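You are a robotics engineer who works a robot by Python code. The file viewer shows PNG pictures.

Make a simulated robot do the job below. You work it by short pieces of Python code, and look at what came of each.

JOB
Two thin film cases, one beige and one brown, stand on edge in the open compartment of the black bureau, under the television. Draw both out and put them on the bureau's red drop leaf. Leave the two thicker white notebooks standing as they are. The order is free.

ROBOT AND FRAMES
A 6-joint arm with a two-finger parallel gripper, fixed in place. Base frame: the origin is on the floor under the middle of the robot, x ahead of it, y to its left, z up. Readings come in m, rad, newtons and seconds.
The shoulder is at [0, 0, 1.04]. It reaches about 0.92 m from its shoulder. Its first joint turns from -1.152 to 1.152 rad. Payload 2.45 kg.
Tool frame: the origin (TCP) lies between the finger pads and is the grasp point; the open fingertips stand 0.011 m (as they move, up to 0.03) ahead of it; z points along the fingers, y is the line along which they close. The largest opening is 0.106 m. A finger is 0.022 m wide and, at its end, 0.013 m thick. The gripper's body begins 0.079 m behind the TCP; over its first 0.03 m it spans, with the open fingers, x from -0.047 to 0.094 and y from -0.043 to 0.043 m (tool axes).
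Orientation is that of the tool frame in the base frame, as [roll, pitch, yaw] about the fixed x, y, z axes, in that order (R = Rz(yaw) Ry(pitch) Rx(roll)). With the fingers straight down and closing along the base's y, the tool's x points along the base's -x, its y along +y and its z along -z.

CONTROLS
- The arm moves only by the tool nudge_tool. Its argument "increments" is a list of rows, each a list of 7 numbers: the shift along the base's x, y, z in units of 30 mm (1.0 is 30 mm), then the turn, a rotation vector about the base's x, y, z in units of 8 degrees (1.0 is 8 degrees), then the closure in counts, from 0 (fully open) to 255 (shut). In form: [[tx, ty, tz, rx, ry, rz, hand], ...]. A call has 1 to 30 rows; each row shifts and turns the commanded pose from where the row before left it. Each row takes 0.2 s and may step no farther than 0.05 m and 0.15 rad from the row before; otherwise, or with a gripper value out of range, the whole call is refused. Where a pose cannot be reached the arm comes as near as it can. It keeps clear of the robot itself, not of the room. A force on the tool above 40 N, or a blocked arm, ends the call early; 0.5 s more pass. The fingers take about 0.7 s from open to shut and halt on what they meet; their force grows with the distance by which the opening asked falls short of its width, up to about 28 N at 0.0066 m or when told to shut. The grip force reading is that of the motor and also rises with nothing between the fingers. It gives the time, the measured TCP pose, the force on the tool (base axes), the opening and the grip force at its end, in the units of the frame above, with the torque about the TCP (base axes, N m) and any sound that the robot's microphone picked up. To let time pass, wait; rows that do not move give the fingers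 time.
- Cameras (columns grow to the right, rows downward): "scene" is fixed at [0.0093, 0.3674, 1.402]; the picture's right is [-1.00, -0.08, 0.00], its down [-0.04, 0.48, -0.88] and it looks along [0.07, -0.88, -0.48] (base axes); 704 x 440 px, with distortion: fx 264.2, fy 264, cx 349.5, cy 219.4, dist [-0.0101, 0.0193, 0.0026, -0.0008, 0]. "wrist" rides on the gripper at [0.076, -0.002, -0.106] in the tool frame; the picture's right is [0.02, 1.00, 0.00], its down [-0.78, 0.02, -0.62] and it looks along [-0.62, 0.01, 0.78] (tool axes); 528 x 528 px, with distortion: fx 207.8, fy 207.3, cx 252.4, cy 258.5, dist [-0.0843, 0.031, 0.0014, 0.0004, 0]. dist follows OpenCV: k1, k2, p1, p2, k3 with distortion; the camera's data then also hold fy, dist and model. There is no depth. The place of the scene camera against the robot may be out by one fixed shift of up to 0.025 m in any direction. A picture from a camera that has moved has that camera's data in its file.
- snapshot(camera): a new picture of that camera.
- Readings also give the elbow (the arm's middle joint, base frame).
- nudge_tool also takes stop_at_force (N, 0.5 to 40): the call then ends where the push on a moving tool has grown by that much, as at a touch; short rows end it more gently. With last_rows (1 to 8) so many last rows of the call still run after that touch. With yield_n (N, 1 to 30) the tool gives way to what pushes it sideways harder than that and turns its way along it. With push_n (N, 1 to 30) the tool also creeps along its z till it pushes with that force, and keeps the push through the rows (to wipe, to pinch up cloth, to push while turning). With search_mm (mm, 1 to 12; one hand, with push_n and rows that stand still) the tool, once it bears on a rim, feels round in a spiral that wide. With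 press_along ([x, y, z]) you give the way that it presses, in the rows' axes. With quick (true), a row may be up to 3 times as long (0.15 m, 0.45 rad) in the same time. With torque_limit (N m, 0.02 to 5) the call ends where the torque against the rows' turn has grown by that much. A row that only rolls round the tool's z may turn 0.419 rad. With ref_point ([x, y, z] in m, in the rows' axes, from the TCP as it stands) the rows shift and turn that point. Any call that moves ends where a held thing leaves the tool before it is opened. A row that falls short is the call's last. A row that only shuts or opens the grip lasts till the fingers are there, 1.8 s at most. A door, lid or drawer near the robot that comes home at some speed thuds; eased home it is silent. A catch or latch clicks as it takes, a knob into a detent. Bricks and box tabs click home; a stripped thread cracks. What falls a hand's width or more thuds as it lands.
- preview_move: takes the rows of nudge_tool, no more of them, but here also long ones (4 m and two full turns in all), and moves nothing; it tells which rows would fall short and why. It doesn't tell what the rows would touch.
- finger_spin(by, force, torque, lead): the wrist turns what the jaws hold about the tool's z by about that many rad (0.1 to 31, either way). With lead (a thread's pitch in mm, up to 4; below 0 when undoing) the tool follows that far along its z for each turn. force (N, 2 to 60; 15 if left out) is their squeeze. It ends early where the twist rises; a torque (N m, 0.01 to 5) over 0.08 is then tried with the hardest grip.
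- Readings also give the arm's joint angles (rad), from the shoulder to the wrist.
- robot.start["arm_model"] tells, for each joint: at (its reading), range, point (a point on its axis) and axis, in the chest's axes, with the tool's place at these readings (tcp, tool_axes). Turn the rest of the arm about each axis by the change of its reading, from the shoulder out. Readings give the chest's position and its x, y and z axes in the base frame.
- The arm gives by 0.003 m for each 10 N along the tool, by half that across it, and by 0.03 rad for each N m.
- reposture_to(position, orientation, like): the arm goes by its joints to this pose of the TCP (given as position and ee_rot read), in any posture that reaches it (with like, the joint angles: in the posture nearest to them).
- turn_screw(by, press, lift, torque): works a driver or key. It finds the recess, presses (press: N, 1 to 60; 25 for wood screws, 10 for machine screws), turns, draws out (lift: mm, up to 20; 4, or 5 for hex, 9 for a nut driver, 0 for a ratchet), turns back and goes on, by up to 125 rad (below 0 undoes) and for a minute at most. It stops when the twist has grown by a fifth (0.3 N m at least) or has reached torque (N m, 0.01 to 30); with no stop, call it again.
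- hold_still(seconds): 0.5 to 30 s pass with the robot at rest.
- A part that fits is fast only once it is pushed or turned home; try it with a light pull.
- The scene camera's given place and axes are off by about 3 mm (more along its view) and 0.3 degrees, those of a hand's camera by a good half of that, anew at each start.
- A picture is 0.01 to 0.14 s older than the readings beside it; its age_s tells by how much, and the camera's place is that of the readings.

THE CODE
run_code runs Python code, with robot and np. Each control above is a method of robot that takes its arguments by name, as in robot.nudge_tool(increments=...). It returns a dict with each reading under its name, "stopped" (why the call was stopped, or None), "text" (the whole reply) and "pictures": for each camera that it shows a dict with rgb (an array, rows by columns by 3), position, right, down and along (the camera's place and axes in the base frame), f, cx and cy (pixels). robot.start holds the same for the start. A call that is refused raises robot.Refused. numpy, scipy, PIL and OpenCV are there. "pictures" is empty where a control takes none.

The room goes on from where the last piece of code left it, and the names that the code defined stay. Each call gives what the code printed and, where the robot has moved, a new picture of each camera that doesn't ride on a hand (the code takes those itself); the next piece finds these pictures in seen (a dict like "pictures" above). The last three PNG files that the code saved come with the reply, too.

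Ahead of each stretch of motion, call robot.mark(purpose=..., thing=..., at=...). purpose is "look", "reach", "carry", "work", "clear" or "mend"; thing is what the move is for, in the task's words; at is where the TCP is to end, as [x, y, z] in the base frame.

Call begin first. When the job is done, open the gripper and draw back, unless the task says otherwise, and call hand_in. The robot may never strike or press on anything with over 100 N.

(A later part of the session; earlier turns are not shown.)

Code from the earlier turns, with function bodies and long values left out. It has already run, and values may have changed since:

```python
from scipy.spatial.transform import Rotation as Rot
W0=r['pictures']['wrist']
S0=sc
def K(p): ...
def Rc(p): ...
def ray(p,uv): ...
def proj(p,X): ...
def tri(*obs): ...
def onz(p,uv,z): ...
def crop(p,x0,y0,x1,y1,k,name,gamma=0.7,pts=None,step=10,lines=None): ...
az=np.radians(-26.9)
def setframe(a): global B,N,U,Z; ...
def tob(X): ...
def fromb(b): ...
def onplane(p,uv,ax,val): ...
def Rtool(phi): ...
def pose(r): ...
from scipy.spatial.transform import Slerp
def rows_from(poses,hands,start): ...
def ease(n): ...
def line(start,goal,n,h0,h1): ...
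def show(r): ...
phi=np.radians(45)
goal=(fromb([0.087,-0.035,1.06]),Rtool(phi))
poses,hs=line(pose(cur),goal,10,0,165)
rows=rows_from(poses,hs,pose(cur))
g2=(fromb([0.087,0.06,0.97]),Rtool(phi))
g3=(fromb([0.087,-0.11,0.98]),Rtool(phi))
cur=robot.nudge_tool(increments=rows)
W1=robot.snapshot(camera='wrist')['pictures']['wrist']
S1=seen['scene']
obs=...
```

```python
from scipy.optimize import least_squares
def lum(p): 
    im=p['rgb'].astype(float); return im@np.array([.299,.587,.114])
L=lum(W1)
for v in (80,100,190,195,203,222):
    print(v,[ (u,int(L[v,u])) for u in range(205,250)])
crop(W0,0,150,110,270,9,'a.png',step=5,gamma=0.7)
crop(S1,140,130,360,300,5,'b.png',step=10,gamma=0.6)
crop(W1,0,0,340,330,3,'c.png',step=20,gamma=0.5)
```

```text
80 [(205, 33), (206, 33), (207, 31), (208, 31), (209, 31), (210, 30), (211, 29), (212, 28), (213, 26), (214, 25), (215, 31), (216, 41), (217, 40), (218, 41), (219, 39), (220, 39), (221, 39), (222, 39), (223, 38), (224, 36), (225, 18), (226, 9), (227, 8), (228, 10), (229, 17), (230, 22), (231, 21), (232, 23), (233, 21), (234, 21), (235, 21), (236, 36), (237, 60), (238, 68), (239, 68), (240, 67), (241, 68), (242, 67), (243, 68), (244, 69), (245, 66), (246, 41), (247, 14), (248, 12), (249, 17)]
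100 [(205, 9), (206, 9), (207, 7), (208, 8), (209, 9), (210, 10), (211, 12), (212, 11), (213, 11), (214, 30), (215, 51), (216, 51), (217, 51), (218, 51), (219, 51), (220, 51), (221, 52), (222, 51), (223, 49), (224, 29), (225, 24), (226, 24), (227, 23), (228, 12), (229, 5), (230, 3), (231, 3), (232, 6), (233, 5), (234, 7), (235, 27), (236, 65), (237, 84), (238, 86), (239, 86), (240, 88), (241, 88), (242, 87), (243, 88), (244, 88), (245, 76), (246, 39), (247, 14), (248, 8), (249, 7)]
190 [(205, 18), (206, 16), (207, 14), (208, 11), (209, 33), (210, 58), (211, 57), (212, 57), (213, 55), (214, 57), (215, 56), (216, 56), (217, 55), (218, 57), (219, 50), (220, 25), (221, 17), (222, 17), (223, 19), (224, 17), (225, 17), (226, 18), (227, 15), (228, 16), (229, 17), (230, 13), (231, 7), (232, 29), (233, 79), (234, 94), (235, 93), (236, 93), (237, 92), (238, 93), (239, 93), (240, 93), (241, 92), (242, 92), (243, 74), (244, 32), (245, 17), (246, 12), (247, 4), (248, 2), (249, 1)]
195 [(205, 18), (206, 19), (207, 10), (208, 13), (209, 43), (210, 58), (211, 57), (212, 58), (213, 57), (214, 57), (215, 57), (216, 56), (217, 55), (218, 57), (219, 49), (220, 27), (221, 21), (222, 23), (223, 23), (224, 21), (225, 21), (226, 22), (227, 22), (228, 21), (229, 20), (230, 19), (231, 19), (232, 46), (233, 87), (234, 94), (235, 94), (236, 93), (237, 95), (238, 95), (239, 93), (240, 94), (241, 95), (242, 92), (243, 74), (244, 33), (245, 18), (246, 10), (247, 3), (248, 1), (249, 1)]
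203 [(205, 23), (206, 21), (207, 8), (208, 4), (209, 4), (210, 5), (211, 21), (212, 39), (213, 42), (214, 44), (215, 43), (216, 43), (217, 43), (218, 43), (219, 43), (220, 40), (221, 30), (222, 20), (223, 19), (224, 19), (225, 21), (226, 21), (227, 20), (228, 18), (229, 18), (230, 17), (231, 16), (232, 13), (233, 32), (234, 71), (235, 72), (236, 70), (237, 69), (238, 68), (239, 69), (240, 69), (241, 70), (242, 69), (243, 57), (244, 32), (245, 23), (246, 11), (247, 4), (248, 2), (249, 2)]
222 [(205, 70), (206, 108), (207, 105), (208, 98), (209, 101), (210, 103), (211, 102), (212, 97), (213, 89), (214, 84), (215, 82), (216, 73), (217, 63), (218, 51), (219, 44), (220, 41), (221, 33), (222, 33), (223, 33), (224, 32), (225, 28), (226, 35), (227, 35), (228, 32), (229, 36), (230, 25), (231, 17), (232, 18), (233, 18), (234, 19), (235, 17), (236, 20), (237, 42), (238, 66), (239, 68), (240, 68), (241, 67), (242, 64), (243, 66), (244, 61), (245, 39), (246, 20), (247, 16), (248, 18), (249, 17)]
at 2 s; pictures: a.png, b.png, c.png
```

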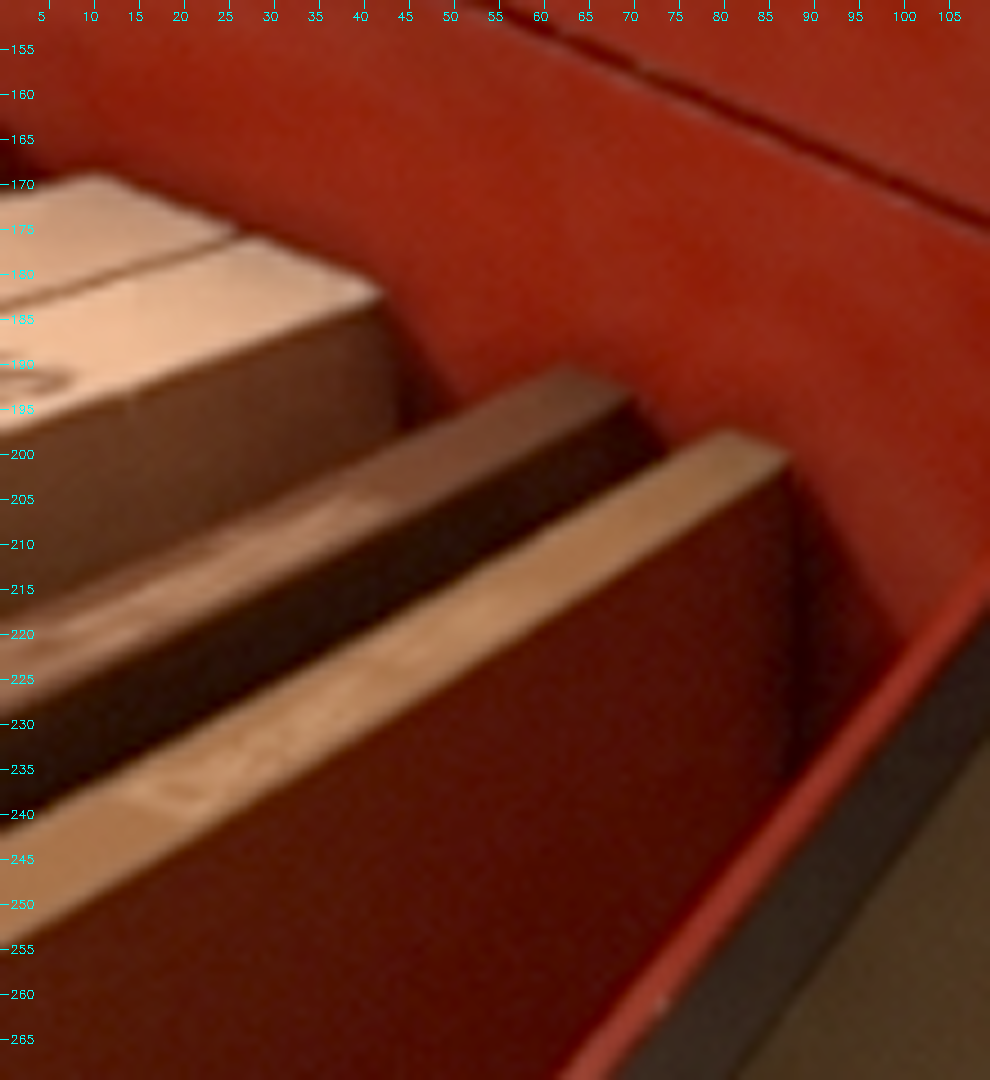

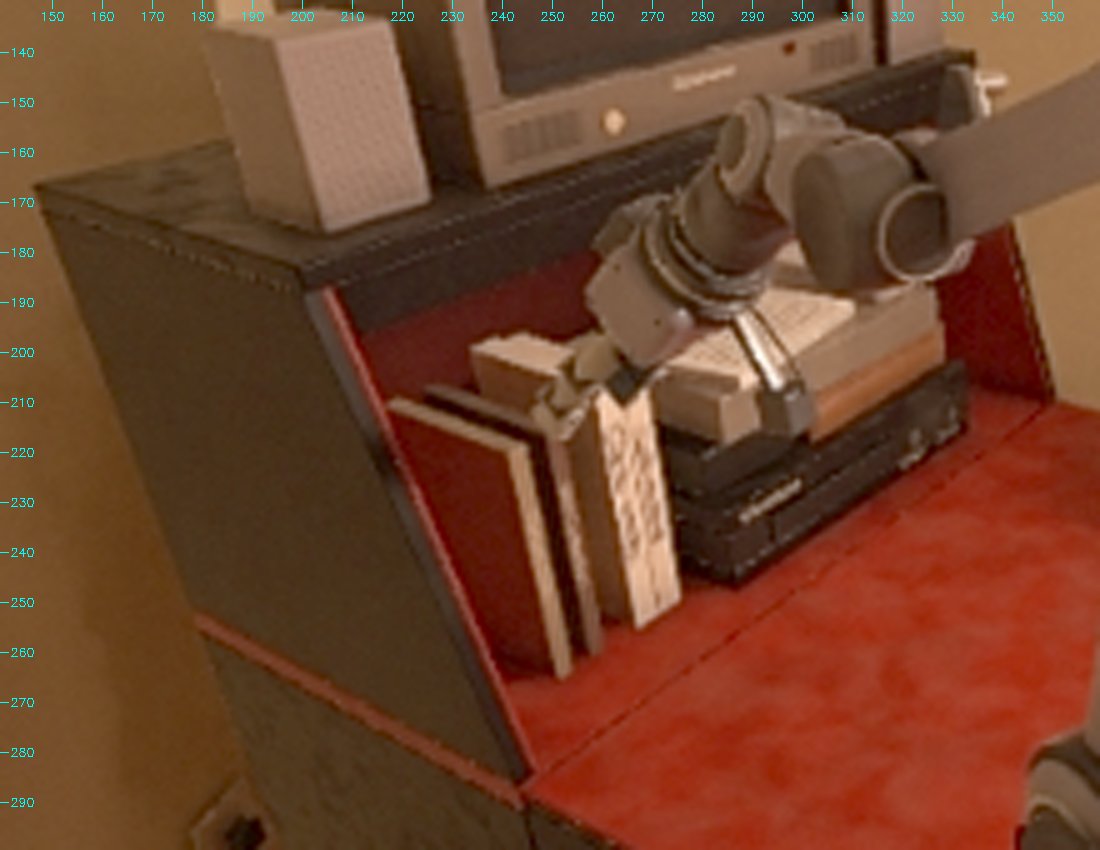

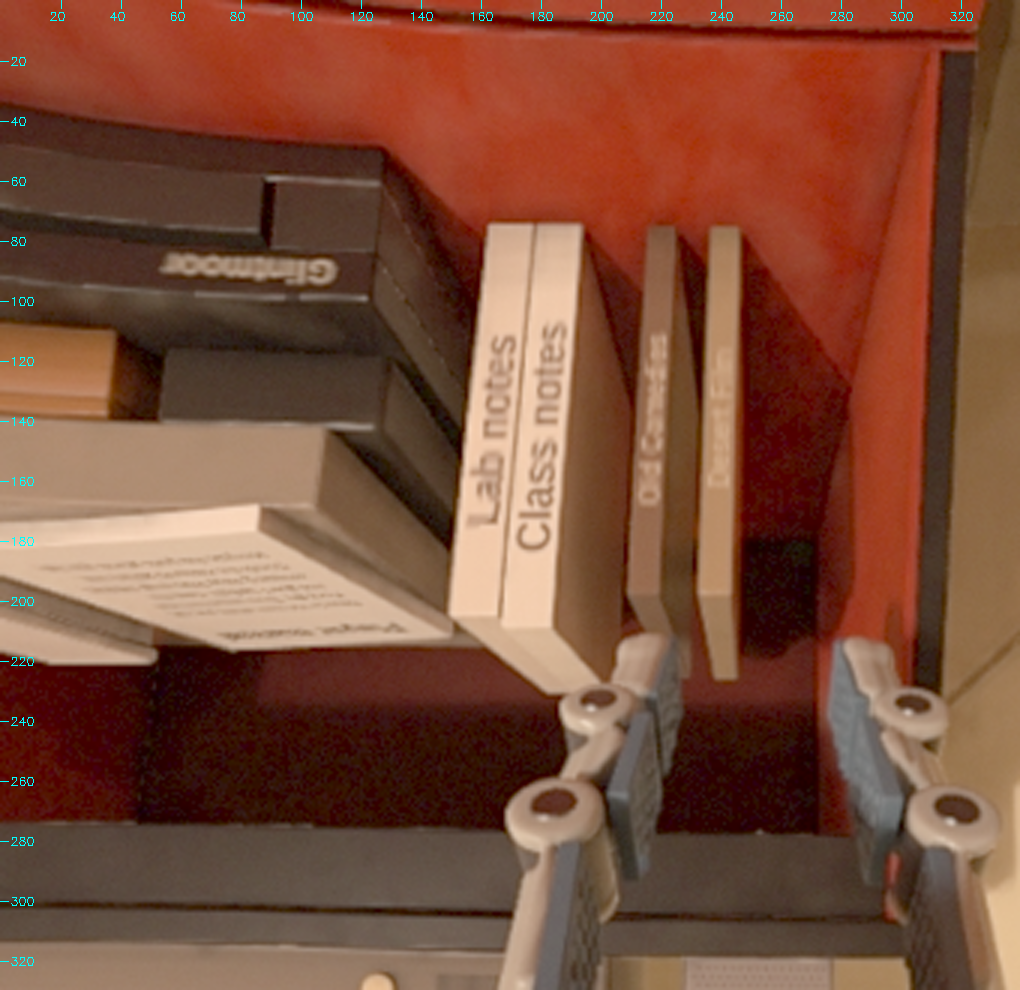

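```python
def adj(p,dp,dr,cam=True):
    q=dict(p); R=Rc(p)
    q['position']=np.array(p['position'])+(R@dp if cam else dp)
    R2=R@Rot.from_rotvec(dr).as_matrix(); q['right'],q['down'],q['along']=R2.T; return q
names=['az','ox','oy','z','ub','ur','t','nb','nr','h','d','un','nn','hn','tn','wid','dep','shn','shz']
x0=[az,0.41,-0.26,0.78,0.09,0.12,0.014,0.07,0.07,0.19,0.135,0.165,0.07,0.2,0.048,0.68,0.36,0.1,0.29]+[0]*12
def frame(x):
    a=x[0];n=np.array([np.cos(a),np.sin(a),0]);u=np.array([np.sin(a),-np.cos(a),0]);return np.array([x[1],x[2],x[3]]),np.array([u,n,[0,0,1]]).T
extra=[]
def res(x,verbose=False):
    q=dict(zip(names,x)); o,b=frame(x); e=x[len(names):]
    w=lambda p:adj(p,e[0:3],e[3:6]); w0,w1=w(W0),w(W1); s=adj(S0,e[6:9],e[9:12],False)
    ub,ur,t,nb,nr,h,d,un,nn,hn,tn=[q[k] for k in 'ub ur t nb nr h d un nn hn tn'.split()]
    M=[(w0,(ub,nb,0),(87.6,200.3)),(w0,(ub+t,nb,0),(80.3,196.8)),(w0,(ur,nr,0),(70,193.2)),(w0,(ur+t,nr,0),(62.7,189.8)),(w0,(un,nn,0),(42.5,182)),(w0,(un+tn,nn,0),(10.5,168.5)),
       (w1,(ub,nb,0),(246.1,74.9)),(w1,(ub+t,nb,0),(236.2,74.8)),(w1,(ur,nr,0),(224.9,74.6)),(w1,(ur+t,nr,0),(215.3,74.5)),(w1,(un,nn,0),(194,74)),(w1,(un+tn,nn,0),(162.4,73.7)),
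       (w1,(ub,nb,h),(243.4,198)),(w1,(ub+t,nb,h),(232.15,197.9)),(w1,(ur,nr,h),(219.5,197.7)),(w1,(ur+t,nr,h),(208.65,197.5)),(w1,(un,nn,hn),(183.7,208.8)),
       (w1,(ub,nb+d,h),(245.1,226)),(w1,(ub+t,nb+d,h),(237.5,225.9)),(w1,(ur,nr+d,h),(229.6,225.6)),
       (w1,(0,0,0),(325,11.5)),(s,(0,0,0),(244.6,287.3)),(s,(q['wid'],0,0),(351,209.8)),(s,(q['wid'],-q['dep'],0),(417.5,227.5)),
       (s,(ub,nb,0),(251,265.5)),(s,(ub+t,nb,0),(254.2,263.8)),(s,(ur,nr,0),(257.3,261)),(s,(un,nn,0),(267,255.5)),(s,(un+tn,nn,0),(276,249.5)),
       (s,(ub,nb,h),(241.5,219.3)),(s,(ub+t,nb,h),(245,218)),(s,(un,nn,hn),(258.6,207.3)),(s,(ub,nb+d,h),(216.8,210))]
    for p,f,uv in extra: M.append((w(p),f(q),uv))
    out=[]
    for p,X,uv in M:
        r_=proj(p,o+b@np.array(X))[0]-uv; out+=list(r_/0.5)
        if verbose: print(np.round(X,3),uv,r_.round(2))
    # lines: points on hinge (n=0,z=0) and on the leaf's side edge (u=0,z=0)
    for p,uv,ax in [(w0,(60,152.7),1),(w0,(109,174.3),1),(w0,(1,125.8),1),(w1,(281,10.8),1),(w1,(100,1),1),(s,(328,334),0),(w0,(158,110),0)]:
        oo,dd=ray(p,uv); X=oo+dd*(o[2]-oo[2])/dd[2]; v=((X-o)@b)[ax]; out.append(v/0.002)
        if verbose: print('line',uv,round(v,4))
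    # shelf's lower front edge
    for p,uv in [(w1,(60,274)),(w1,(270,277.3)),(s,(212.5,196.5)),(s,(250,183.5))]:
        oo,dd=ray(p,uv); ob=(oo-o)@b; db=dd@b; X=ob+db*(q['shn']-ob[1])/db[1]; out.append((X[2]-q['shz'])/0.002)
    out+=list(e[0:3]/0.0015)+list(e[3:6]/0.003)+list(e[6:9]/0.015)+list(e[9:12]/0.005)
    return np.array(out)
fit=least_squares(res,x0,loss='soft_l1'); res(fit.x,True)
cov=np.linalg.inv(fit.jac.T@fit.jac)
for n,v,sd in zip(names+['e']*12,fit.x,np.sqrt(np.diag(cov))): print(n,round(v,4),round(sd,4))
print(np.degrees(fit.x[0]))
```

```text
[0.088 0.07  0.   ] (87.6, 200.3) [ 0.17 -0.13]
[0.102 0.07  0.   ] (80.3, 196.8) [-0.36  0.2 ]
[0.119 0.07  0.   ] (70, 193.2) [0.53 0.03]
[0.133 0.07  0.   ] (62.7, 189.8) [-0.44  0.1 ]
[0.164 0.07  0.   ] (42.5, 182) [ 0.26 -0.16]
[0.21 0.07 0.  ] (10.5, 168.5) [-0.24  0.36]
[0.088 0.07  0.   ] (246.1, 74.9) [-0.09  0.05]
[0.102 0.07  0.   ] (236.2, 74.8) [ 0.2  -0.04]
[0.119 0.07  0.   ] (224.9, 74.6) [ 0.25 -0.01]
[0.133 0.07  0.   ] (215.3, 74.5) [ 0.24 -0.05]
[0.164 0.07  0.   ] (194, 74) [ 0.03 -0.11]
[0.21 0.07 0.  ] (162.4, 73.7) [ 0.09 -0.08]
[0.088 0.07  0.191] (243.4, 198) [-0.37  0.03]
[0.102 0.07  0.191] (232.15, 197.9) [-0.02 -0.03]
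[0.119 0.07  0.191] (219.5, 197.7) [-0.11  0.04]
[0.133 0.07  0.191] (208.65, 197.5) [-0.11  0.14]
[0.164 0.07  0.206] (183.7, 208.8) [-0.09 -0.07]
[0.088 0.203 0.191] (245.1, 226) [ 0.06 -0.08]
[0.102 0.203 0.191] (237.5, 225.9) [ 0.35 -0.09]
[0.119 0.203 0.191] (229.6, 225.6) [-0.31  0.09]
[0 0 0] (325, 11.5) [0.01 0.02]
[0 0 0] (244.6, 287.3) [-0.37 -0.06]
[0.674 0.    0.   ] (351, 209.8) [ 0.27 -0.16]
[ 0.674 -0.354  0.   ] (417.5, 227.5) [-0.09  0.4 ]
[0.088 0.07  0.   ] (251, 265.5) [0.34 0.11]
[0.102 0.07  0.   ] (254.2, 263.8) [ 0.17 -0.22]
[0.119 0.07  0.   ] (257.3, 261) [0.54 0.26]
[0.164 0.07  0.   ] (267, 255.5) [ 0.08 -0.32]
[0.21 0.07 0.  ] (276, 249.5) [-0.21 -0.13]
[0.088 0.07  0.191] (241.5, 219.3) [-0.13  0.36]
[0.102 0.07  0.191] (245, 218) [-0.17 -0.03]
[0.164 0.07  0.206] (258.6, 207.3) [-0.05 -0.2 ]
[0.088 0.203 0.191] (216.8, 210) [-0.2   0.29]
line (60, 152.7) 0.0002
line (109, 174.3) 0.0001
line (1, 125.8) -0.0002
line (281, 10.8) 0.0
line (100, 1) 0.001
line (328, 334) -0.0008
line (158, 110) -0.0004
az -0.4711 0.0045
ox 0.4059 0.0024
oy -0.2578 0.0023
z 0.7838 0.0021
ub 0.0885 0.0011
ur 0.1187 0.0013
t 0.0139 0.0004
nb 0.0704 0.0009
nr 0.0705 0.0009
h 0.191 0.0018
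d 0.1323 0.0027
un 0.1638 0.0017
nn 0.07 0.001
hn 0.2063 0.002
tn 0.0458 0.0008
wid 0.6744 0.0085
dep 0.3545 0.0048
shn 0.092 0.007
shz 0.2913 0.0032
e -0.0006 0.0016
e 0.0004 0.0014
e -0.0037 0.0013
e 0.0005 0.0027
e -0.0014 0.003
e 0.0009 0.0018
e 0.0012 0.0052
e 0.0005 0.0062
e -0.0091 0.0058
e 0.0012 0.0039
e 0.0016 0.0044
e -0.0024 0.0038
-26.99336835329629
at 2 s; pictures: none, as the robot has not moved
```

```python
X=fit.x.copy(); Q=dict(zip(names,X)); E=X[len(names):]
O=np.array([Q['ox'],Q['oy'],0]); setframe(Q['az']); ZL=Q['z']
wadj=lambda p:adj(p,E[0:3],E[3:6]); sadj=lambda p:adj(p,E[6:9],E[9:12],False)
def intool(p,rd,uv,xp=0.011):
    t,R=pose(rd); o,d=ray(p,uv); o=(o-t)@R; d=d@R; return o+d*(xp-o[0])/d[0]
for nm,uv in dict(tipinL=(223.3,211.3),tipinR=(278,213),tipoutL=(207,214),tipoutR=(295.5,215),baseoutL=(203.3,226),baseoutR=(299.5,229),k1cL=(199,232.5),k1cR=(303.6,234),k1oL=(186.3,235),k1oR=(315.5,237),k2cL=(184.3,267),k2cR=(318.5,269.5),k2oL=(169,271),k2oR=(333.5,273),padendL=(218,231),padendR=(286,232)).items():
    print(nm,intool(W1,cur,uv).round(4),intool(wadj(W1),cur,uv).round(4))
for nm,uv in dict(tipinL=(171,224.5),tipinR=(334,228),k1cL=(129.5,250),k1cR=(372,254.5),k1oL=(116,255),k1oR=(386.5,259),k2cL=(94,295.5),k2cR=(407,300),k2oL=(75,303),k2oR=(425,307)).items():
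    print('open',nm,intool(W0,robot.start,uv).round(4))
crop(W1,160,195,345,370,6,'a.png',step=10,gamma=0.7)
crop(S1,240,135,350,230,9,'b.png',step=10,gamma=0.6)
crop(S0,135,115,260,300,6,'c.png',step=10,gamma=0.6)
print(tob(pose(cur)[0]),tob([0,0,0]))
```

```text
tipinL [ 0.011  -0.0212  0.0259] [ 0.011  -0.0226  0.0271]
tipinR [0.011  0.0169 0.0248] [0.011  0.0166 0.0258]
tipoutL [ 0.011  -0.0318  0.0214] [ 0.011  -0.0336  0.0225]
tipoutR [0.011  0.0288 0.0224] [0.011  0.0289 0.0233]
baseoutL [ 0.011  -0.0312  0.005 ] [ 0.011  -0.033   0.0055]
baseoutR [0.011  0.0281 0.0034] [0.011  0.0282 0.0037]
k1cL [ 0.011  -0.0323 -0.0027] [ 0.011  -0.0341 -0.0025]
k1cR [ 0.011   0.0295 -0.0024] [ 0.011   0.0296 -0.0022]
k1oL [ 0.011  -0.0391 -0.0056] [ 0.011  -0.0411 -0.0055]
k1oR [ 0.011   0.0359 -0.0054] [ 0.011   0.0363 -0.0053]
k2cL [ 0.011  -0.033  -0.0338] [ 0.011  -0.0348 -0.0345]
k2cR [ 0.011   0.0305 -0.0341] [ 0.011   0.0306 -0.0349]
k2oL [ 0.011  -0.0394 -0.0368] [ 0.011  -0.0414 -0.0376]
k2oR [ 0.011   0.037  -0.0364] [ 0.011   0.0374 -0.0373]
padendL [ 0.011  -0.0213 -0.0007] [ 0.011  -0.0228 -0.0004]
padendR [ 0.011   0.0192 -0.0005] [ 0.011   0.019  -0.0003]
open tipinL [ 0.011  -0.0527  0.0108]
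open tipinR [0.011  0.0527 0.01  ]
open k1cL [ 0.011  -0.0669 -0.0173]
open k1cR [ 0.011   0.0654 -0.0179]
open k1oL [ 0.011  -0.0722 -0.0219]
open k1oR [ 0.011   0.0719 -0.0217]
open k2cL [ 0.011  -0.0673 -0.05  ]
open k2cR [ 0.011   0.0664 -0.0501]
open k2oL [ 0.011  -0.0728 -0.0542]
open k2oR [ 0.011   0.0722 -0.0539]
[ 0.07553162 -0.0499557   1.0584    ] [-0.04545808 -0.47867667  0.        ]
at 2 s; pictures: a.png, b.png, c.png
```

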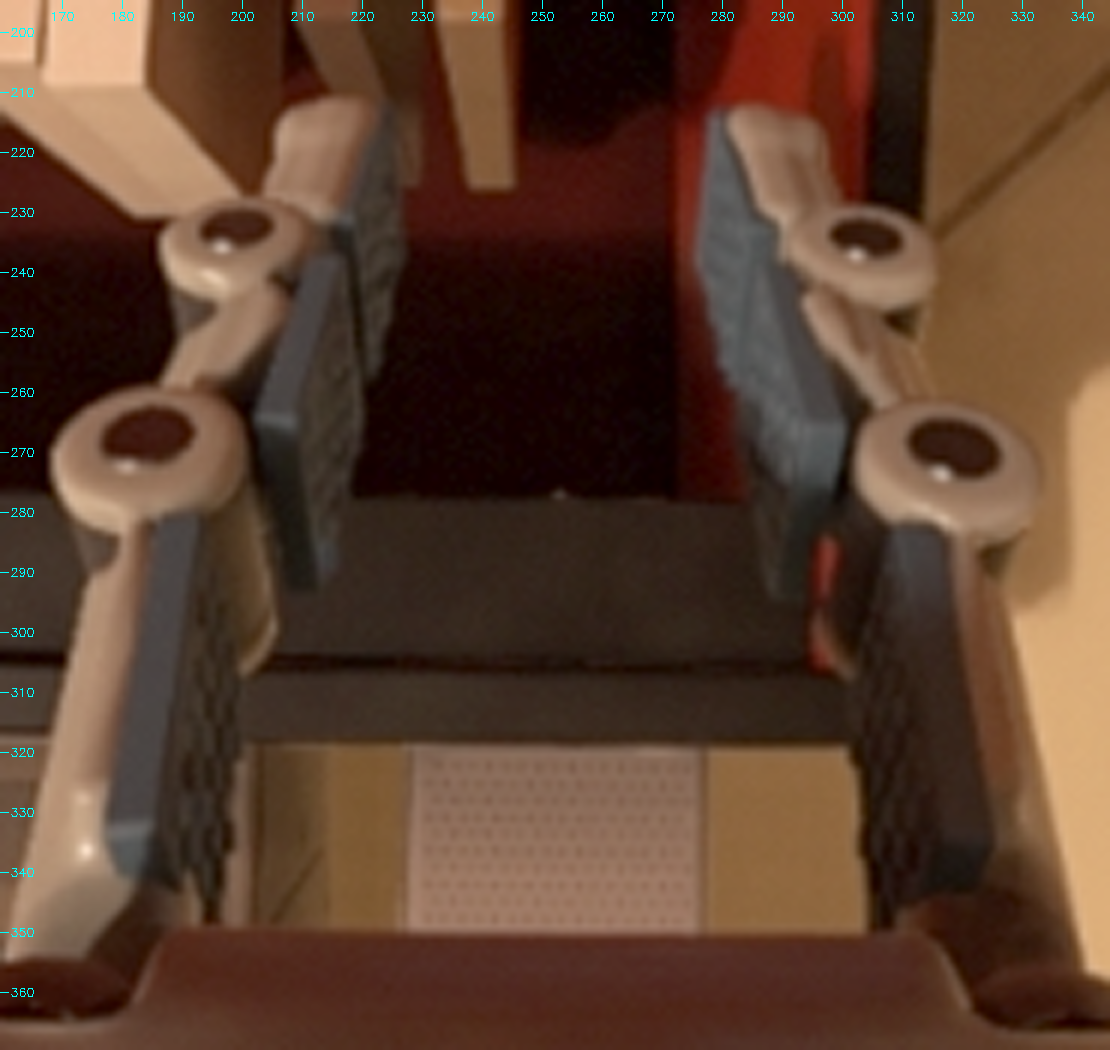

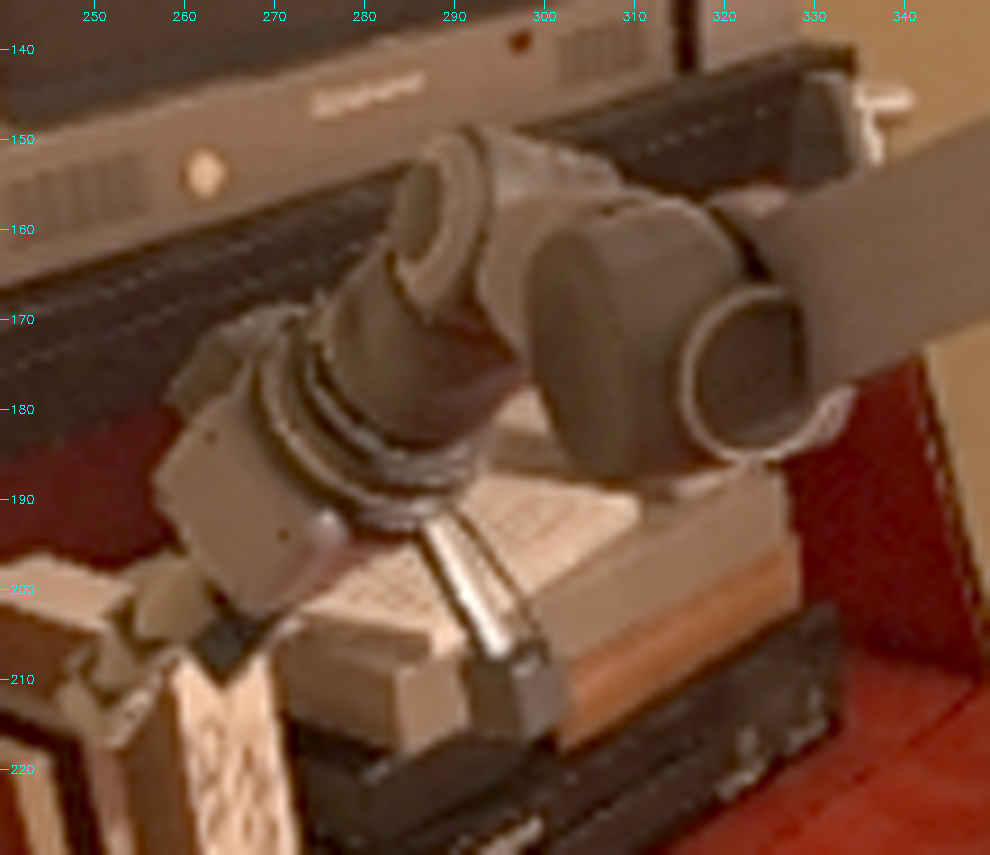

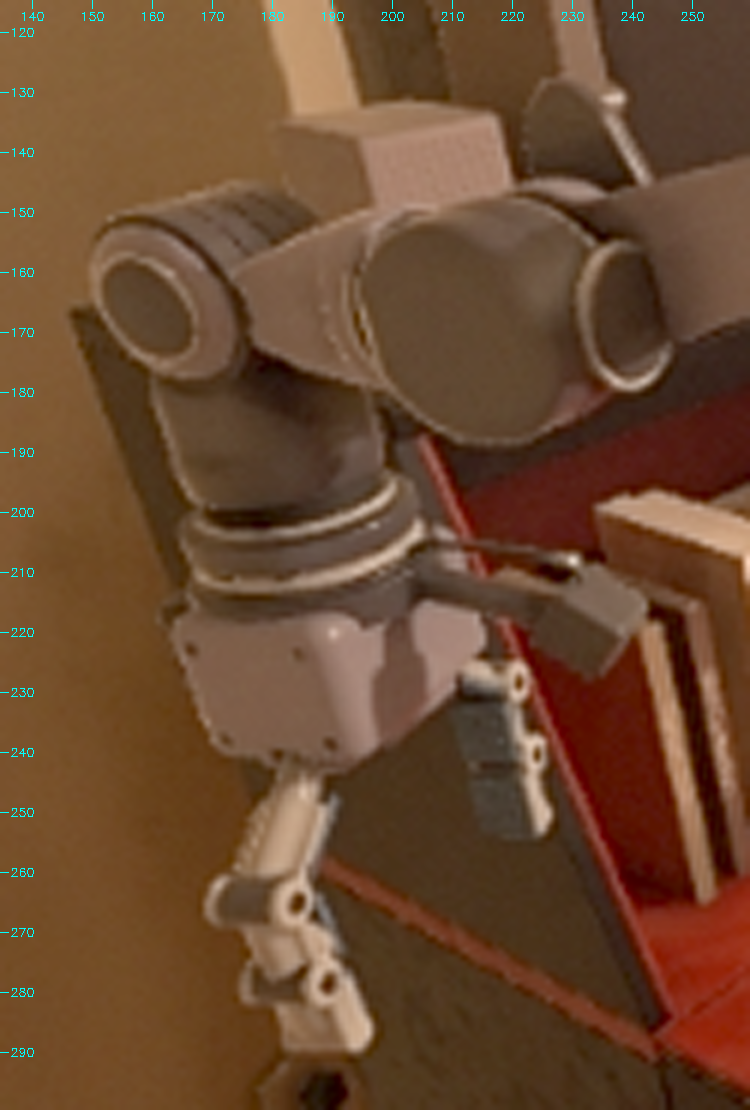

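```python
Rg=Rtool(phi); tz=Rg[:,2]
cornerB=fromb([Q['ub']+Q['t']/2,Q['nb'],ZL+Q['h']])
goal=(cornerB-0.046*tz-0.0025*U,Rg)
poses,hs=line(pose(cur),goal,6,165,209)
cur=robot.nudge_tool(increments=rows_from(poses,hs,pose(cur))); show(cur)
W2=robot.snapshot(camera='wrist')['pictures']['wrist']; R2=cur
def box(u0,u1,n0,n1,z0,z1):
    c=[fromb([u,n,z]) for u in(u0,u1) for n in(n0,n1) for z in(z0,z1)]
    return [[c[i],c[j]] for i in range(8) for j in range(i) if bin(i^j).count('1')==1]
def ov(p,edges): return [proj(p,np.linspace(a,b,8)) for a,b in edges]
ed=box(Q['ub'],Q['ub']+Q['t'],Q['nb'],Q['nb']+Q['d'],ZL,ZL+Q['h'])+box(Q['ur'],Q['ur']+Q['t'],Q['nr'],Q['nr']+Q['d'],ZL,ZL+Q['h'])
crop(W2,0,0,528,528,2,'a.png',step=40,lines=ov(wadj(W2),ed))
crop(W2,185,160,305,270,9,'b.png',step=5)
print(np.round(tob(goal[0]),4))
```

```text
time: 4.5
position: [0.3993, -0.3573, 1.0087]
ee_rot: [-3.141, 0.786, 2.671]
contact_force: [0.0, 0.2, -0.3]
wrist_torque: [-0.01, -0.02, 0.0]
grip_width: 0.0192
grasp_force: 0.1
joint angles: [0.84, 0.182, 0.0, 2.241, 0.347, 0.852, -0.501]
elbow: [0.0395, -0.0417, 1.3487]
joints allow a turn about the tool's z of: [3.491, -2.443]
chest position: [0.0001, -0.0011, 1.04]
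chest axes: [[1.0, 0.0, 0.0], [0.0, 1.0, 0.0], [0.0, 0.0, 1.0]]
bureau [0.0917 0.0393 1.0087] stopped None
[0.0929 0.0379 1.0074]
at 4 s; pictures: scene, a.png, b.png
```

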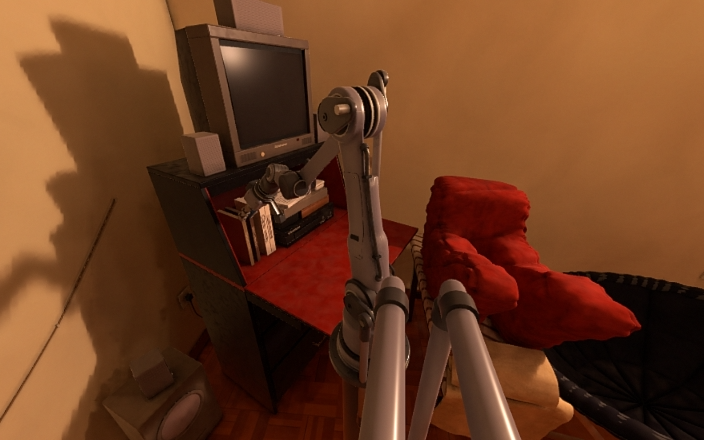

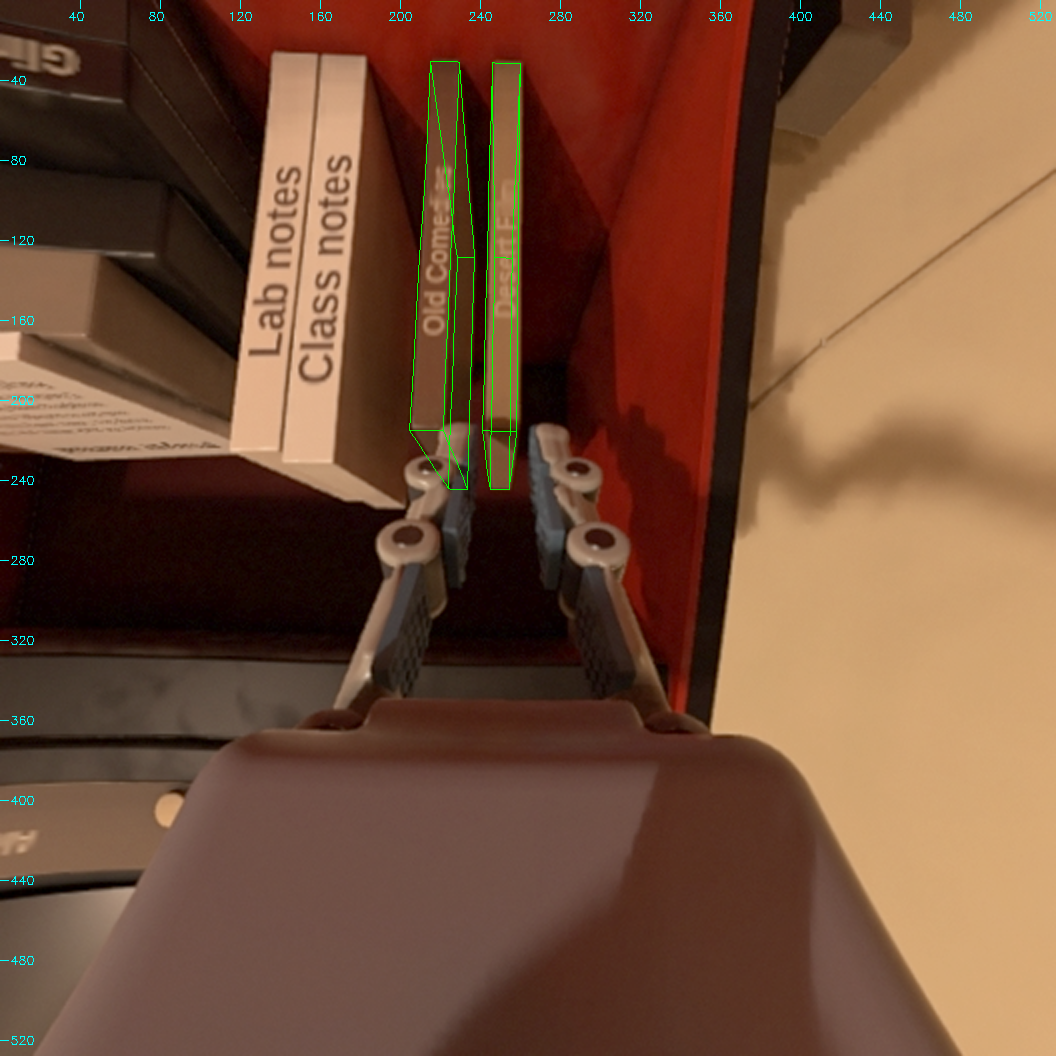

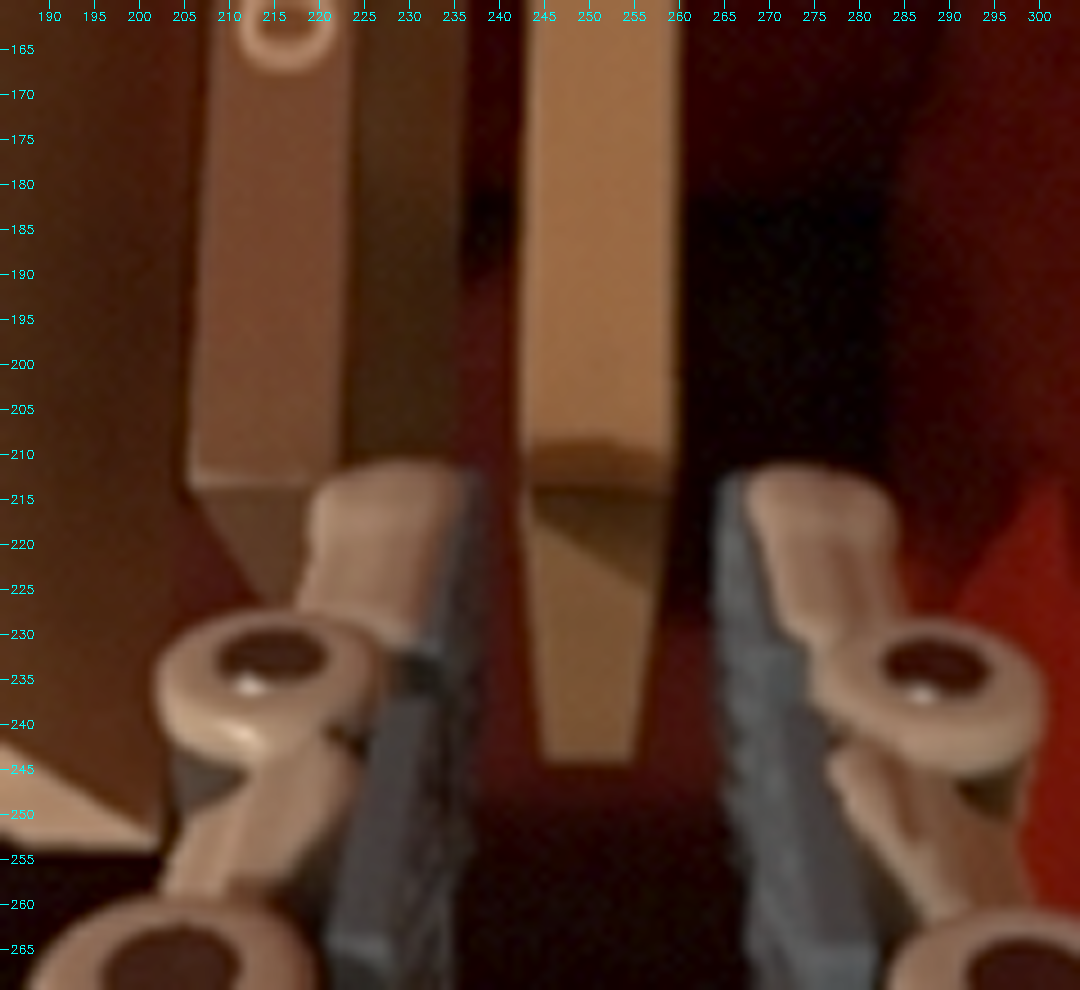

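```python
L=lum(W2)
for v in (36,205,208,215,218): print(v,[(u,int(L[v,u])) for u in list(range(203,270))])
for u in (210,250): print(u,[(v,int(L[v,u])) for v in list(range(26,35))+list(range(207,218))+list(range(240,249))])
crop(W2,125,15,275,50,8,'a.png',step=5)
```

```text
36 [(203, 28), (204, 28), (205, 28), (206, 26), (207, 25), (208, 25), (209, 27), (210, 25), (211, 25), (212, 23), (213, 23), (214, 25), (215, 29), (216, 37), (217, 37), (218, 37), (219, 37), (220, 38), (221, 37), (222, 37), (223, 37), (224, 36), (225, 37), (226, 37), (227, 38), (228, 38), (229, 23), (230, 13), (231, 9), (232, 9), (233, 14), (234, 20), (235, 24), (236, 23), (237, 23), (238, 21), (239, 23), (240, 23), (241, 22), (242, 22), (243, 22), (244, 20), (245, 19), (246, 28), (247, 53), (248, 62), (249, 62), (250, 63), (251, 61), (252, 62), (253, 62), (254, 62), (255, 60), (256, 61), (257, 63), (258, 62), (259, 61), (260, 49), (261, 23), (262, 12), (263, 19), (264, 24), (265, 26), (266, 28), (267, 29), (268, 30), (269, 29)]
205 [(203, 19), (204, 17), (205, 18), (206, 43), (207, 53), (208, 52), (209, 53), (210, 54), (211, 53), (212, 53), (213, 51), (214, 50), (215, 52), (216, 53), (217, 51), (218, 52), (219, 50), (220, 51), (221, 47), (222, 34), (223, 16), (224, 17), (225, 19), (226, 19), (227, 19), (228, 20), (229, 18), (230, 19), (231, 19), (232, 18), (233, 18), (234, 18), (235, 17), (236, 15), (237, 15), (238, 14), (239, 14), (240, 15), (241, 14), (242, 35), (243, 76), (244, 79), (245, 77), (246, 77), (247, 78), (248, 80), (249, 78), (250, 78), (251, 78), (252, 79), (253, 79), (254, 80), (255, 80), (256, 80), (257, 81), (258, 78), (259, 52), (260, 17), (261, 2), (262, 1), (263, 1), (264, 1), (265, 1), (266, 0), (267, 1), (268, 1), (269, 1)]
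208 [(203, 18), (204, 14), (205, 20), (206, 53), (207, 54), (208, 52), (209, 51), (210, 51), (211, 49), (212, 51), (213, 50), (214, 50), (215, 52), (216, 51), (217, 49), (218, 49), (219, 49), (220, 48), (221, 45), (222, 31), (223, 14), (224, 16), (225, 19), (226, 19), (227, 19), (228, 19), (229, 18), (230, 17), (231, 18), (232, 17), (233, 17), (234, 17), (235, 15), (236, 15), (237, 15), (238, 15), (239, 14), (240, 14), (241, 13), (242, 31), (243, 64), (244, 61), (245, 62), (246, 62), (247, 61), (248, 59), (249, 59), (250, 58), (251, 57), (252, 58), (253, 64), (254, 71), (255, 73), (256, 75), (257, 76), (258, 72), (259, 48), (260, 15), (261, 2), (262, 1), (263, 1), (264, 1), (265, 1), (266, 1), (267, 1), (268, 1), (269, 1)]
215 [(203, 21), (204, 16), (205, 9), (206, 17), (207, 31), (208, 38), (209, 38), (210, 36), (211, 37), (212, 37), (213, 35), (214, 36), (215, 36), (216, 36), (217, 36), (218, 34), (219, 54), (220, 101), (221, 108), (222, 97), (223, 91), (224, 90), (225, 90), (226, 90), (227, 87), (228, 84), (229, 80), (230, 79), (231, 77), (232, 74), (233, 63), (234, 51), (235, 46), (236, 37), (237, 23), (238, 20), (239, 17), (240, 14), (241, 16), (242, 26), (243, 43), (244, 22), (245, 19), (246, 21), (247, 20), (248, 21), (249, 17), (250, 17), (251, 16), (252, 16), (253, 15), (254, 17), (255, 17), (256, 18), (257, 19), (258, 16), (259, 10), (260, 3), (261, 2), (262, 1), (263, 1), (264, 10), (265, 37), (266, 51), (267, 56), (268, 89), (269, 103)]
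218 [(203, 21), (204, 20), (205, 19), (206, 18), (207, 18), (208, 26), (209, 38), (210, 40), (211, 38), (212, 39), (213, 38), (214, 37), (215, 36), (216, 38), (217, 35), (218, 41), (219, 80), (220, 115), (221, 111), (222, 106), (223, 104), (224, 104), (225, 104), (226, 101), (227, 97), (228, 90), (229, 84), (230, 81), (231, 77), (232, 64), (233, 52), (234, 42), (235, 36), (236, 28), (237, 21), (238, 21), (239, 16), (240, 15), (241, 14), (242, 27), (243, 50), (244, 47), (245, 41), (246, 32), (247, 26), (248, 26), (249, 23), (250, 22), (251, 24), (252, 24), (253, 23), (254, 22), (255, 23), (256, 24), (257, 23), (258, 17), (259, 7), (260, 2), (261, 2), (262, 2), (263, 1), (264, 20), (265, 47), (266, 53), (267, 46), (268, 56), (269, 91)]
210 [(26, 31), (27, 29), (28, 30), (29, 28), (30, 30), (31, 28), (32, 29), (33, 27), (34, 26), (207, 51), (208, 51), (209, 51), (210, 52), (211, 51), (212, 59), (213, 65), (214, 44), (215, 36), (216, 38), (217, 38), (240, 152), (241, 154), (242, 128), (243, 117), (244, 86), (245, 47), (246, 34), (247, 36), (248, 62)]
250 [(26, 27), (27, 25), (28, 23), (29, 25), (30, 41), (31, 54), (32, 55), (33, 55), (34, 57), (207, 74), (208, 58), (209, 37), (210, 32), (211, 31), (212, 28), (213, 26), (214, 16), (215, 17), (216, 19), (217, 21), (240, 58), (241, 58), (242, 57), (243, 53), (244, 34), (245, 14), (246, 12), (247, 11), (248, 10)]
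at 4 s; pictures: a.png
```

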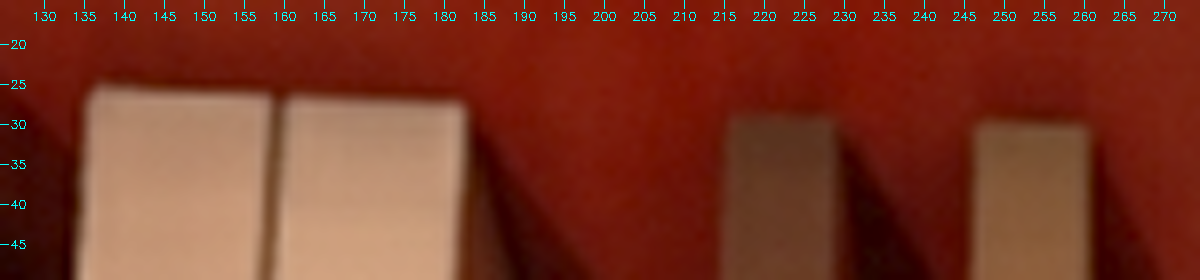

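```python
extra=[(W2,lambda q:(q['ub'],q['nb'],0),(260.5,29.9)),(W2,lambda q:(q['ub']+q['t'],q['nb'],0),(246.4,29.6)),
(W2,lambda q:(q['ur'],q['nr'],0),(229.1,29.2)),(W2,lambda q:(q['ur']+q['t'],q['nr'],0),(215.4,28.9)),
(W2,lambda q:(q['un'],q['nn'],0),(183,27.3)),(W2,lambda q:(q['un']+q['tn'],q['nn'],0),(136,25.2)),
(W2,lambda q:(q['ub'],q['nb'],q['h']),(259.2,213.6)),(W2,lambda q:(q['ub']+q['t'],q['nb'],q['h']),(242.1,213.4)),
(W2,lambda q:(q['ur'],q['nr'],q['h']),(221.8,213.3)),(W2,lambda q:(q['ur']+q['t'],q['nr'],q['h']),(205.3,213.2)),
(W2,lambda q:(q['ub'],q['nb']+q['d'],q['h']),(255,244.1)),(W2,lambda q:(q['ub']+q['t'],q['nb']+q['d'],q['h']),(245,244.1))]
fit=least_squares(res,X,loss='soft_l1'); res(fit.x,True)
X=fit.x.copy(); Q=dict(zip(names,X)); E=X[len(names):]
print({k:round(v,4) for k,v in Q.items()},E.round(4))
O=np.array([Q['ox'],Q['oy'],0]); setframe(Q['az']); ZL=Q['z']
t_,R_=pose(cur)
for nm,u in dict(beigeL=Q['ub'],beigeR=Q['ub']+Q['t'],brownL=Q['ur']).items():
    print(nm,((fromb([u,Q['nb'],ZL+Q['h']])-t_)@R_).round(4))
for nm,uv in dict(bL=(259.2,213.6),bR=(242.1,213.4),rL=(221.8,213.3)).items(): print(nm,intool(wadj(W2),cur,uv,0.0).round(4),intool(W2,cur,uv,0.0).round(4))
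for nm,uv in dict(tipinL=(237.3,212),tipinR=(264.6,212.6),tipoutL=(219,216),tipoutR=(284,217),baseoutL=(217.3,226),baseoutR=(285.5,228),k1oL=(201.7,235),k1oR=(300.5,237)).items():
    print(nm,intool(wadj(W2),cur,uv).round(4),intool(W2,cur,uv).round(4))
print('case normal in tool',U@R_)
```

```text
[0.088 0.07  0.   ] (87.6, 200.3) [ 0.2 -0.2]
[0.102 0.07  0.   ] (80.3, 196.8) [-0.27  0.18]
[0.118 0.07  0.   ] (70, 193.2) [0.46 0.01]
[0.132 0.07  0.   ] (62.7, 189.8) [-0.45  0.11]
[0.163 0.07  0.   ] (42.5, 182) [ 0.13 -0.09]
[0.209 0.07  0.   ] (10.5, 168.5) [-0.13  0.56]
[0.088 0.07  0.   ] (246.1, 74.9) [-0.01 -0.09]
[0.102 0.07  0.   ] (236.2, 74.8) [ 0.35 -0.17]
[0.118 0.07  0.   ] (224.9, 74.6) [ 0.22 -0.05]
[0.132 0.07  0.   ] (215.3, 74.5) [ 0.29 -0.08]
[0.163 0.07  0.   ] (194, 74) [-0.03 -0.01]
[0.209 0.07  0.   ] (162.4, 73.7) [0.26 0.06]
[0.088 0.07  0.19 ] (243.4, 198) [-0.05 -0.44]
[0.102 0.07  0.19 ] (232.15, 197.9) [ 0.34 -0.48]
[0.118 0.07  0.19 ] (219.5, 197.7) [-0.02 -0.36]
[0.132 0.07  0.19 ] (208.65, 197.5) [ 0.02 -0.24]
[0.163 0.07  0.206] (183.7, 208.8) [-0.22 -0.12]
[0.088 0.2   0.19 ] (245.1, 226) [ 0.24 -0.09]
[0.102 0.2   0.19 ] (237.5, 225.9) [ 0.53 -0.09]
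[0.118 0.2   0.19 ] (229.6, 225.6) [-0.33  0.12]
[0 0 0] (325, 11.5) [-0.02 -0.02]
[0 0 0] (244.6, 287.3) [-0.44 -0.01]
[0.672 0.    0.   ] (351, 209.8) [ 0.17 -0.23]
[ 0.672 -0.354  0.   ] (417.5, 227.5) [-0.08  0.33]
[0.088 0.07  0.   ] (251, 265.5) [0.33 0.17]
[0.102 0.07  0.   ] (254.2, 263.8) [ 0.14 -0.15]
[0.118 0.07  0.   ] (257.3, 261) [0.54 0.28]
[0.163 0.07  0.   ] (267, 255.5) [ 0.06 -0.33]
[0.209 0.07  0.   ] (276, 249.5) [-0.29 -0.11]
[0.088 0.07  0.19 ] (241.5, 219.3) [-0.12  0.34]
[0.102 0.07  0.19 ] (245, 218) [-0.18 -0.04]
[0.163 0.07  0.206] (258.6, 207.3) [-0.05 -0.37]
[0.088 0.2   0.19 ] (216.8, 210) [-0.01  0.36]
[0.088 0.07  0.   ] (260.5, 29.9) [-0.23  0.13]
[0.102 0.07  0.   ] (246.4, 29.6) [-0.16  0.02]
[0.118 0.07  0.   ] (229.1, 29.2) [0.29 0.14]
[0.132 0.07  0.   ] (215.4, 28.9) [-0.09  0.01]
[0.163 0.07  0.   ] (183, 27.3) [0.19 0.09]
[0.209 0.07  0.   ] (136, 25.2) [-0.2  -0.24]
[0.088 0.07  0.19 ] (259.2, 213.6) [-0.19  0.33]
[0.102 0.07  0.19 ] (242.1, 213.4) [-0.01  0.26]
[0.118 0.07  0.19 ] (221.8, 213.3) [0.01 0.17]
[0.132 0.07  0.19 ] (205.3, 213.2) [-0.32  0.12]
[0.088 0.2   0.19 ] (255, 244.1) [-0.3   0.15]
[0.102 0.2   0.19 ] (245, 244.1) [0.09 0.02]
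line (60, 152.7) 0.0001
line (109, 174.3) 0.0001
line (1, 125.8) -0.0005
line (281, 10.8) 0.0
line (100, 1) 0.0008
line (328, 334) -0.0009
line (158, 110) -0.0002
{'az': np.float64(-0.4685), 'ox': np.float64(0.4039), 'oy': np.float64(-0.2562), 'z': np.float64(0.784), 'ub': np.float64(0.0882), 'ur': np.float64(0.1185), 't': np.float64(0.0138), 'nb': np.float64(0.0697), 'nr': np.float64(0.0698), 'h': np.float64(0.1904), 'd': np.float64(0.1303), 'un': np.float64(0.1635), 'nn': np.float64(0.0695), 'hn': np.float64(0.206), 'tn': np.float64(0.0453), 'wid': np.float64(0.6723), 'dep': np.float64(0.3536), 'shn': np.float64(0.091), 'shz': np.float64(0.2901)} [-0.0011  0.0013 -0.0039  0.007   0.0018  0.0024  0.0008 -0.0015 -0.0114
  0.0011  0.0011 -0.0035]
beigeL [0.0044 0.0041 0.0441]
beigeR [ 0.0044 -0.0096  0.0441]
brownL [ 0.0043 -0.0262  0.0441]
bL [0.     0.0048 0.0538] [0.     0.0053 0.052 ]
bR [ 0.     -0.01    0.0537] [ 0.     -0.009   0.0517]
rL [ 0.     -0.0275  0.0534] [ 0.     -0.026   0.0514]
tipinL [ 0.011  -0.0128  0.033 ] [ 0.011  -0.0117  0.0314]
tipinR [0.011  0.0077 0.0328] [0.011  0.0082 0.0312]
tipoutL [ 0.011  -0.0257  0.026 ] [ 0.011  -0.0241  0.0246]
tipoutR [0.011  0.0215 0.0261] [0.011  0.0215 0.0249]
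baseoutL [ 0.011  -0.025   0.0111] [ 0.011  -0.0234  0.0105]
baseoutR [0.011  0.0205 0.0099] [0.011  0.0206 0.0094]
k1oL [ 0.011  -0.0332 -0.0005] [ 0.011  -0.0314 -0.0007]
k1oR [ 0.011   0.0284 -0.0011] [ 0.011   0.0284 -0.0011]
case normal in tool [-0.00148568 -0.99999673  0.00208013]
at 4 s; pictures: none, as the robot has not moved
```

```python
t_,R_=pose(cur)
goal=(t_+R_@np.array([0.002,0.0007,0.036]),R_)
poses,hs=line((t_,R_),goal,4,209,209)
cur=robot.nudge_tool(increments=rows_from(poses,hs,(t_,R_)),stop_at_force=3); show(cur)
W3=robot.snapshot(camera='wrist')['pictures']['wrist']
ed=box(Q['ub'],Q['ub']+Q['t'],Q['nb'],Q['nb']+Q['d'],ZL,ZL+Q['h'])+box(Q['ur'],Q['ur']+Q['t'],Q['nr'],Q['nr']+Q['d'],ZL,ZL+Q['h'])
crop(W3,100,0,400,330,3,'a.png',step=40,lines=ov(wadj(W3),ed))
crop(W3,185,170,305,290,9,'b.png',step=5)
```

```text
time: 6.3
position: [0.4194, -0.3674, 0.9814]
ee_rot: [3.141, 0.786, 2.671]
contact_force: [0.6, 0.5, -0.6]
wrist_torque: [0.02, -0.01, 0.01]
grip_width: 0.0192
grasp_force: 0.0
joint angles: [0.819, 0.305, 0.0, 2.32, 0.33, 0.843, -0.475]
elbow: [0.0625, -0.0698, 1.3387]
joints allow a turn about the tool's z of: [3.491, -2.443]
chest position: [0.0001, -0.0011, 1.04]
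chest axes: [[1.0, 0.0, 0.0], [0.0, 1.0, 0.0], [0.0, 0.0, 1.0]]
bureau [0.0922 0.0641 0.9814] stopped None
at 6 s; pictures: scene, a.png, b.png
```

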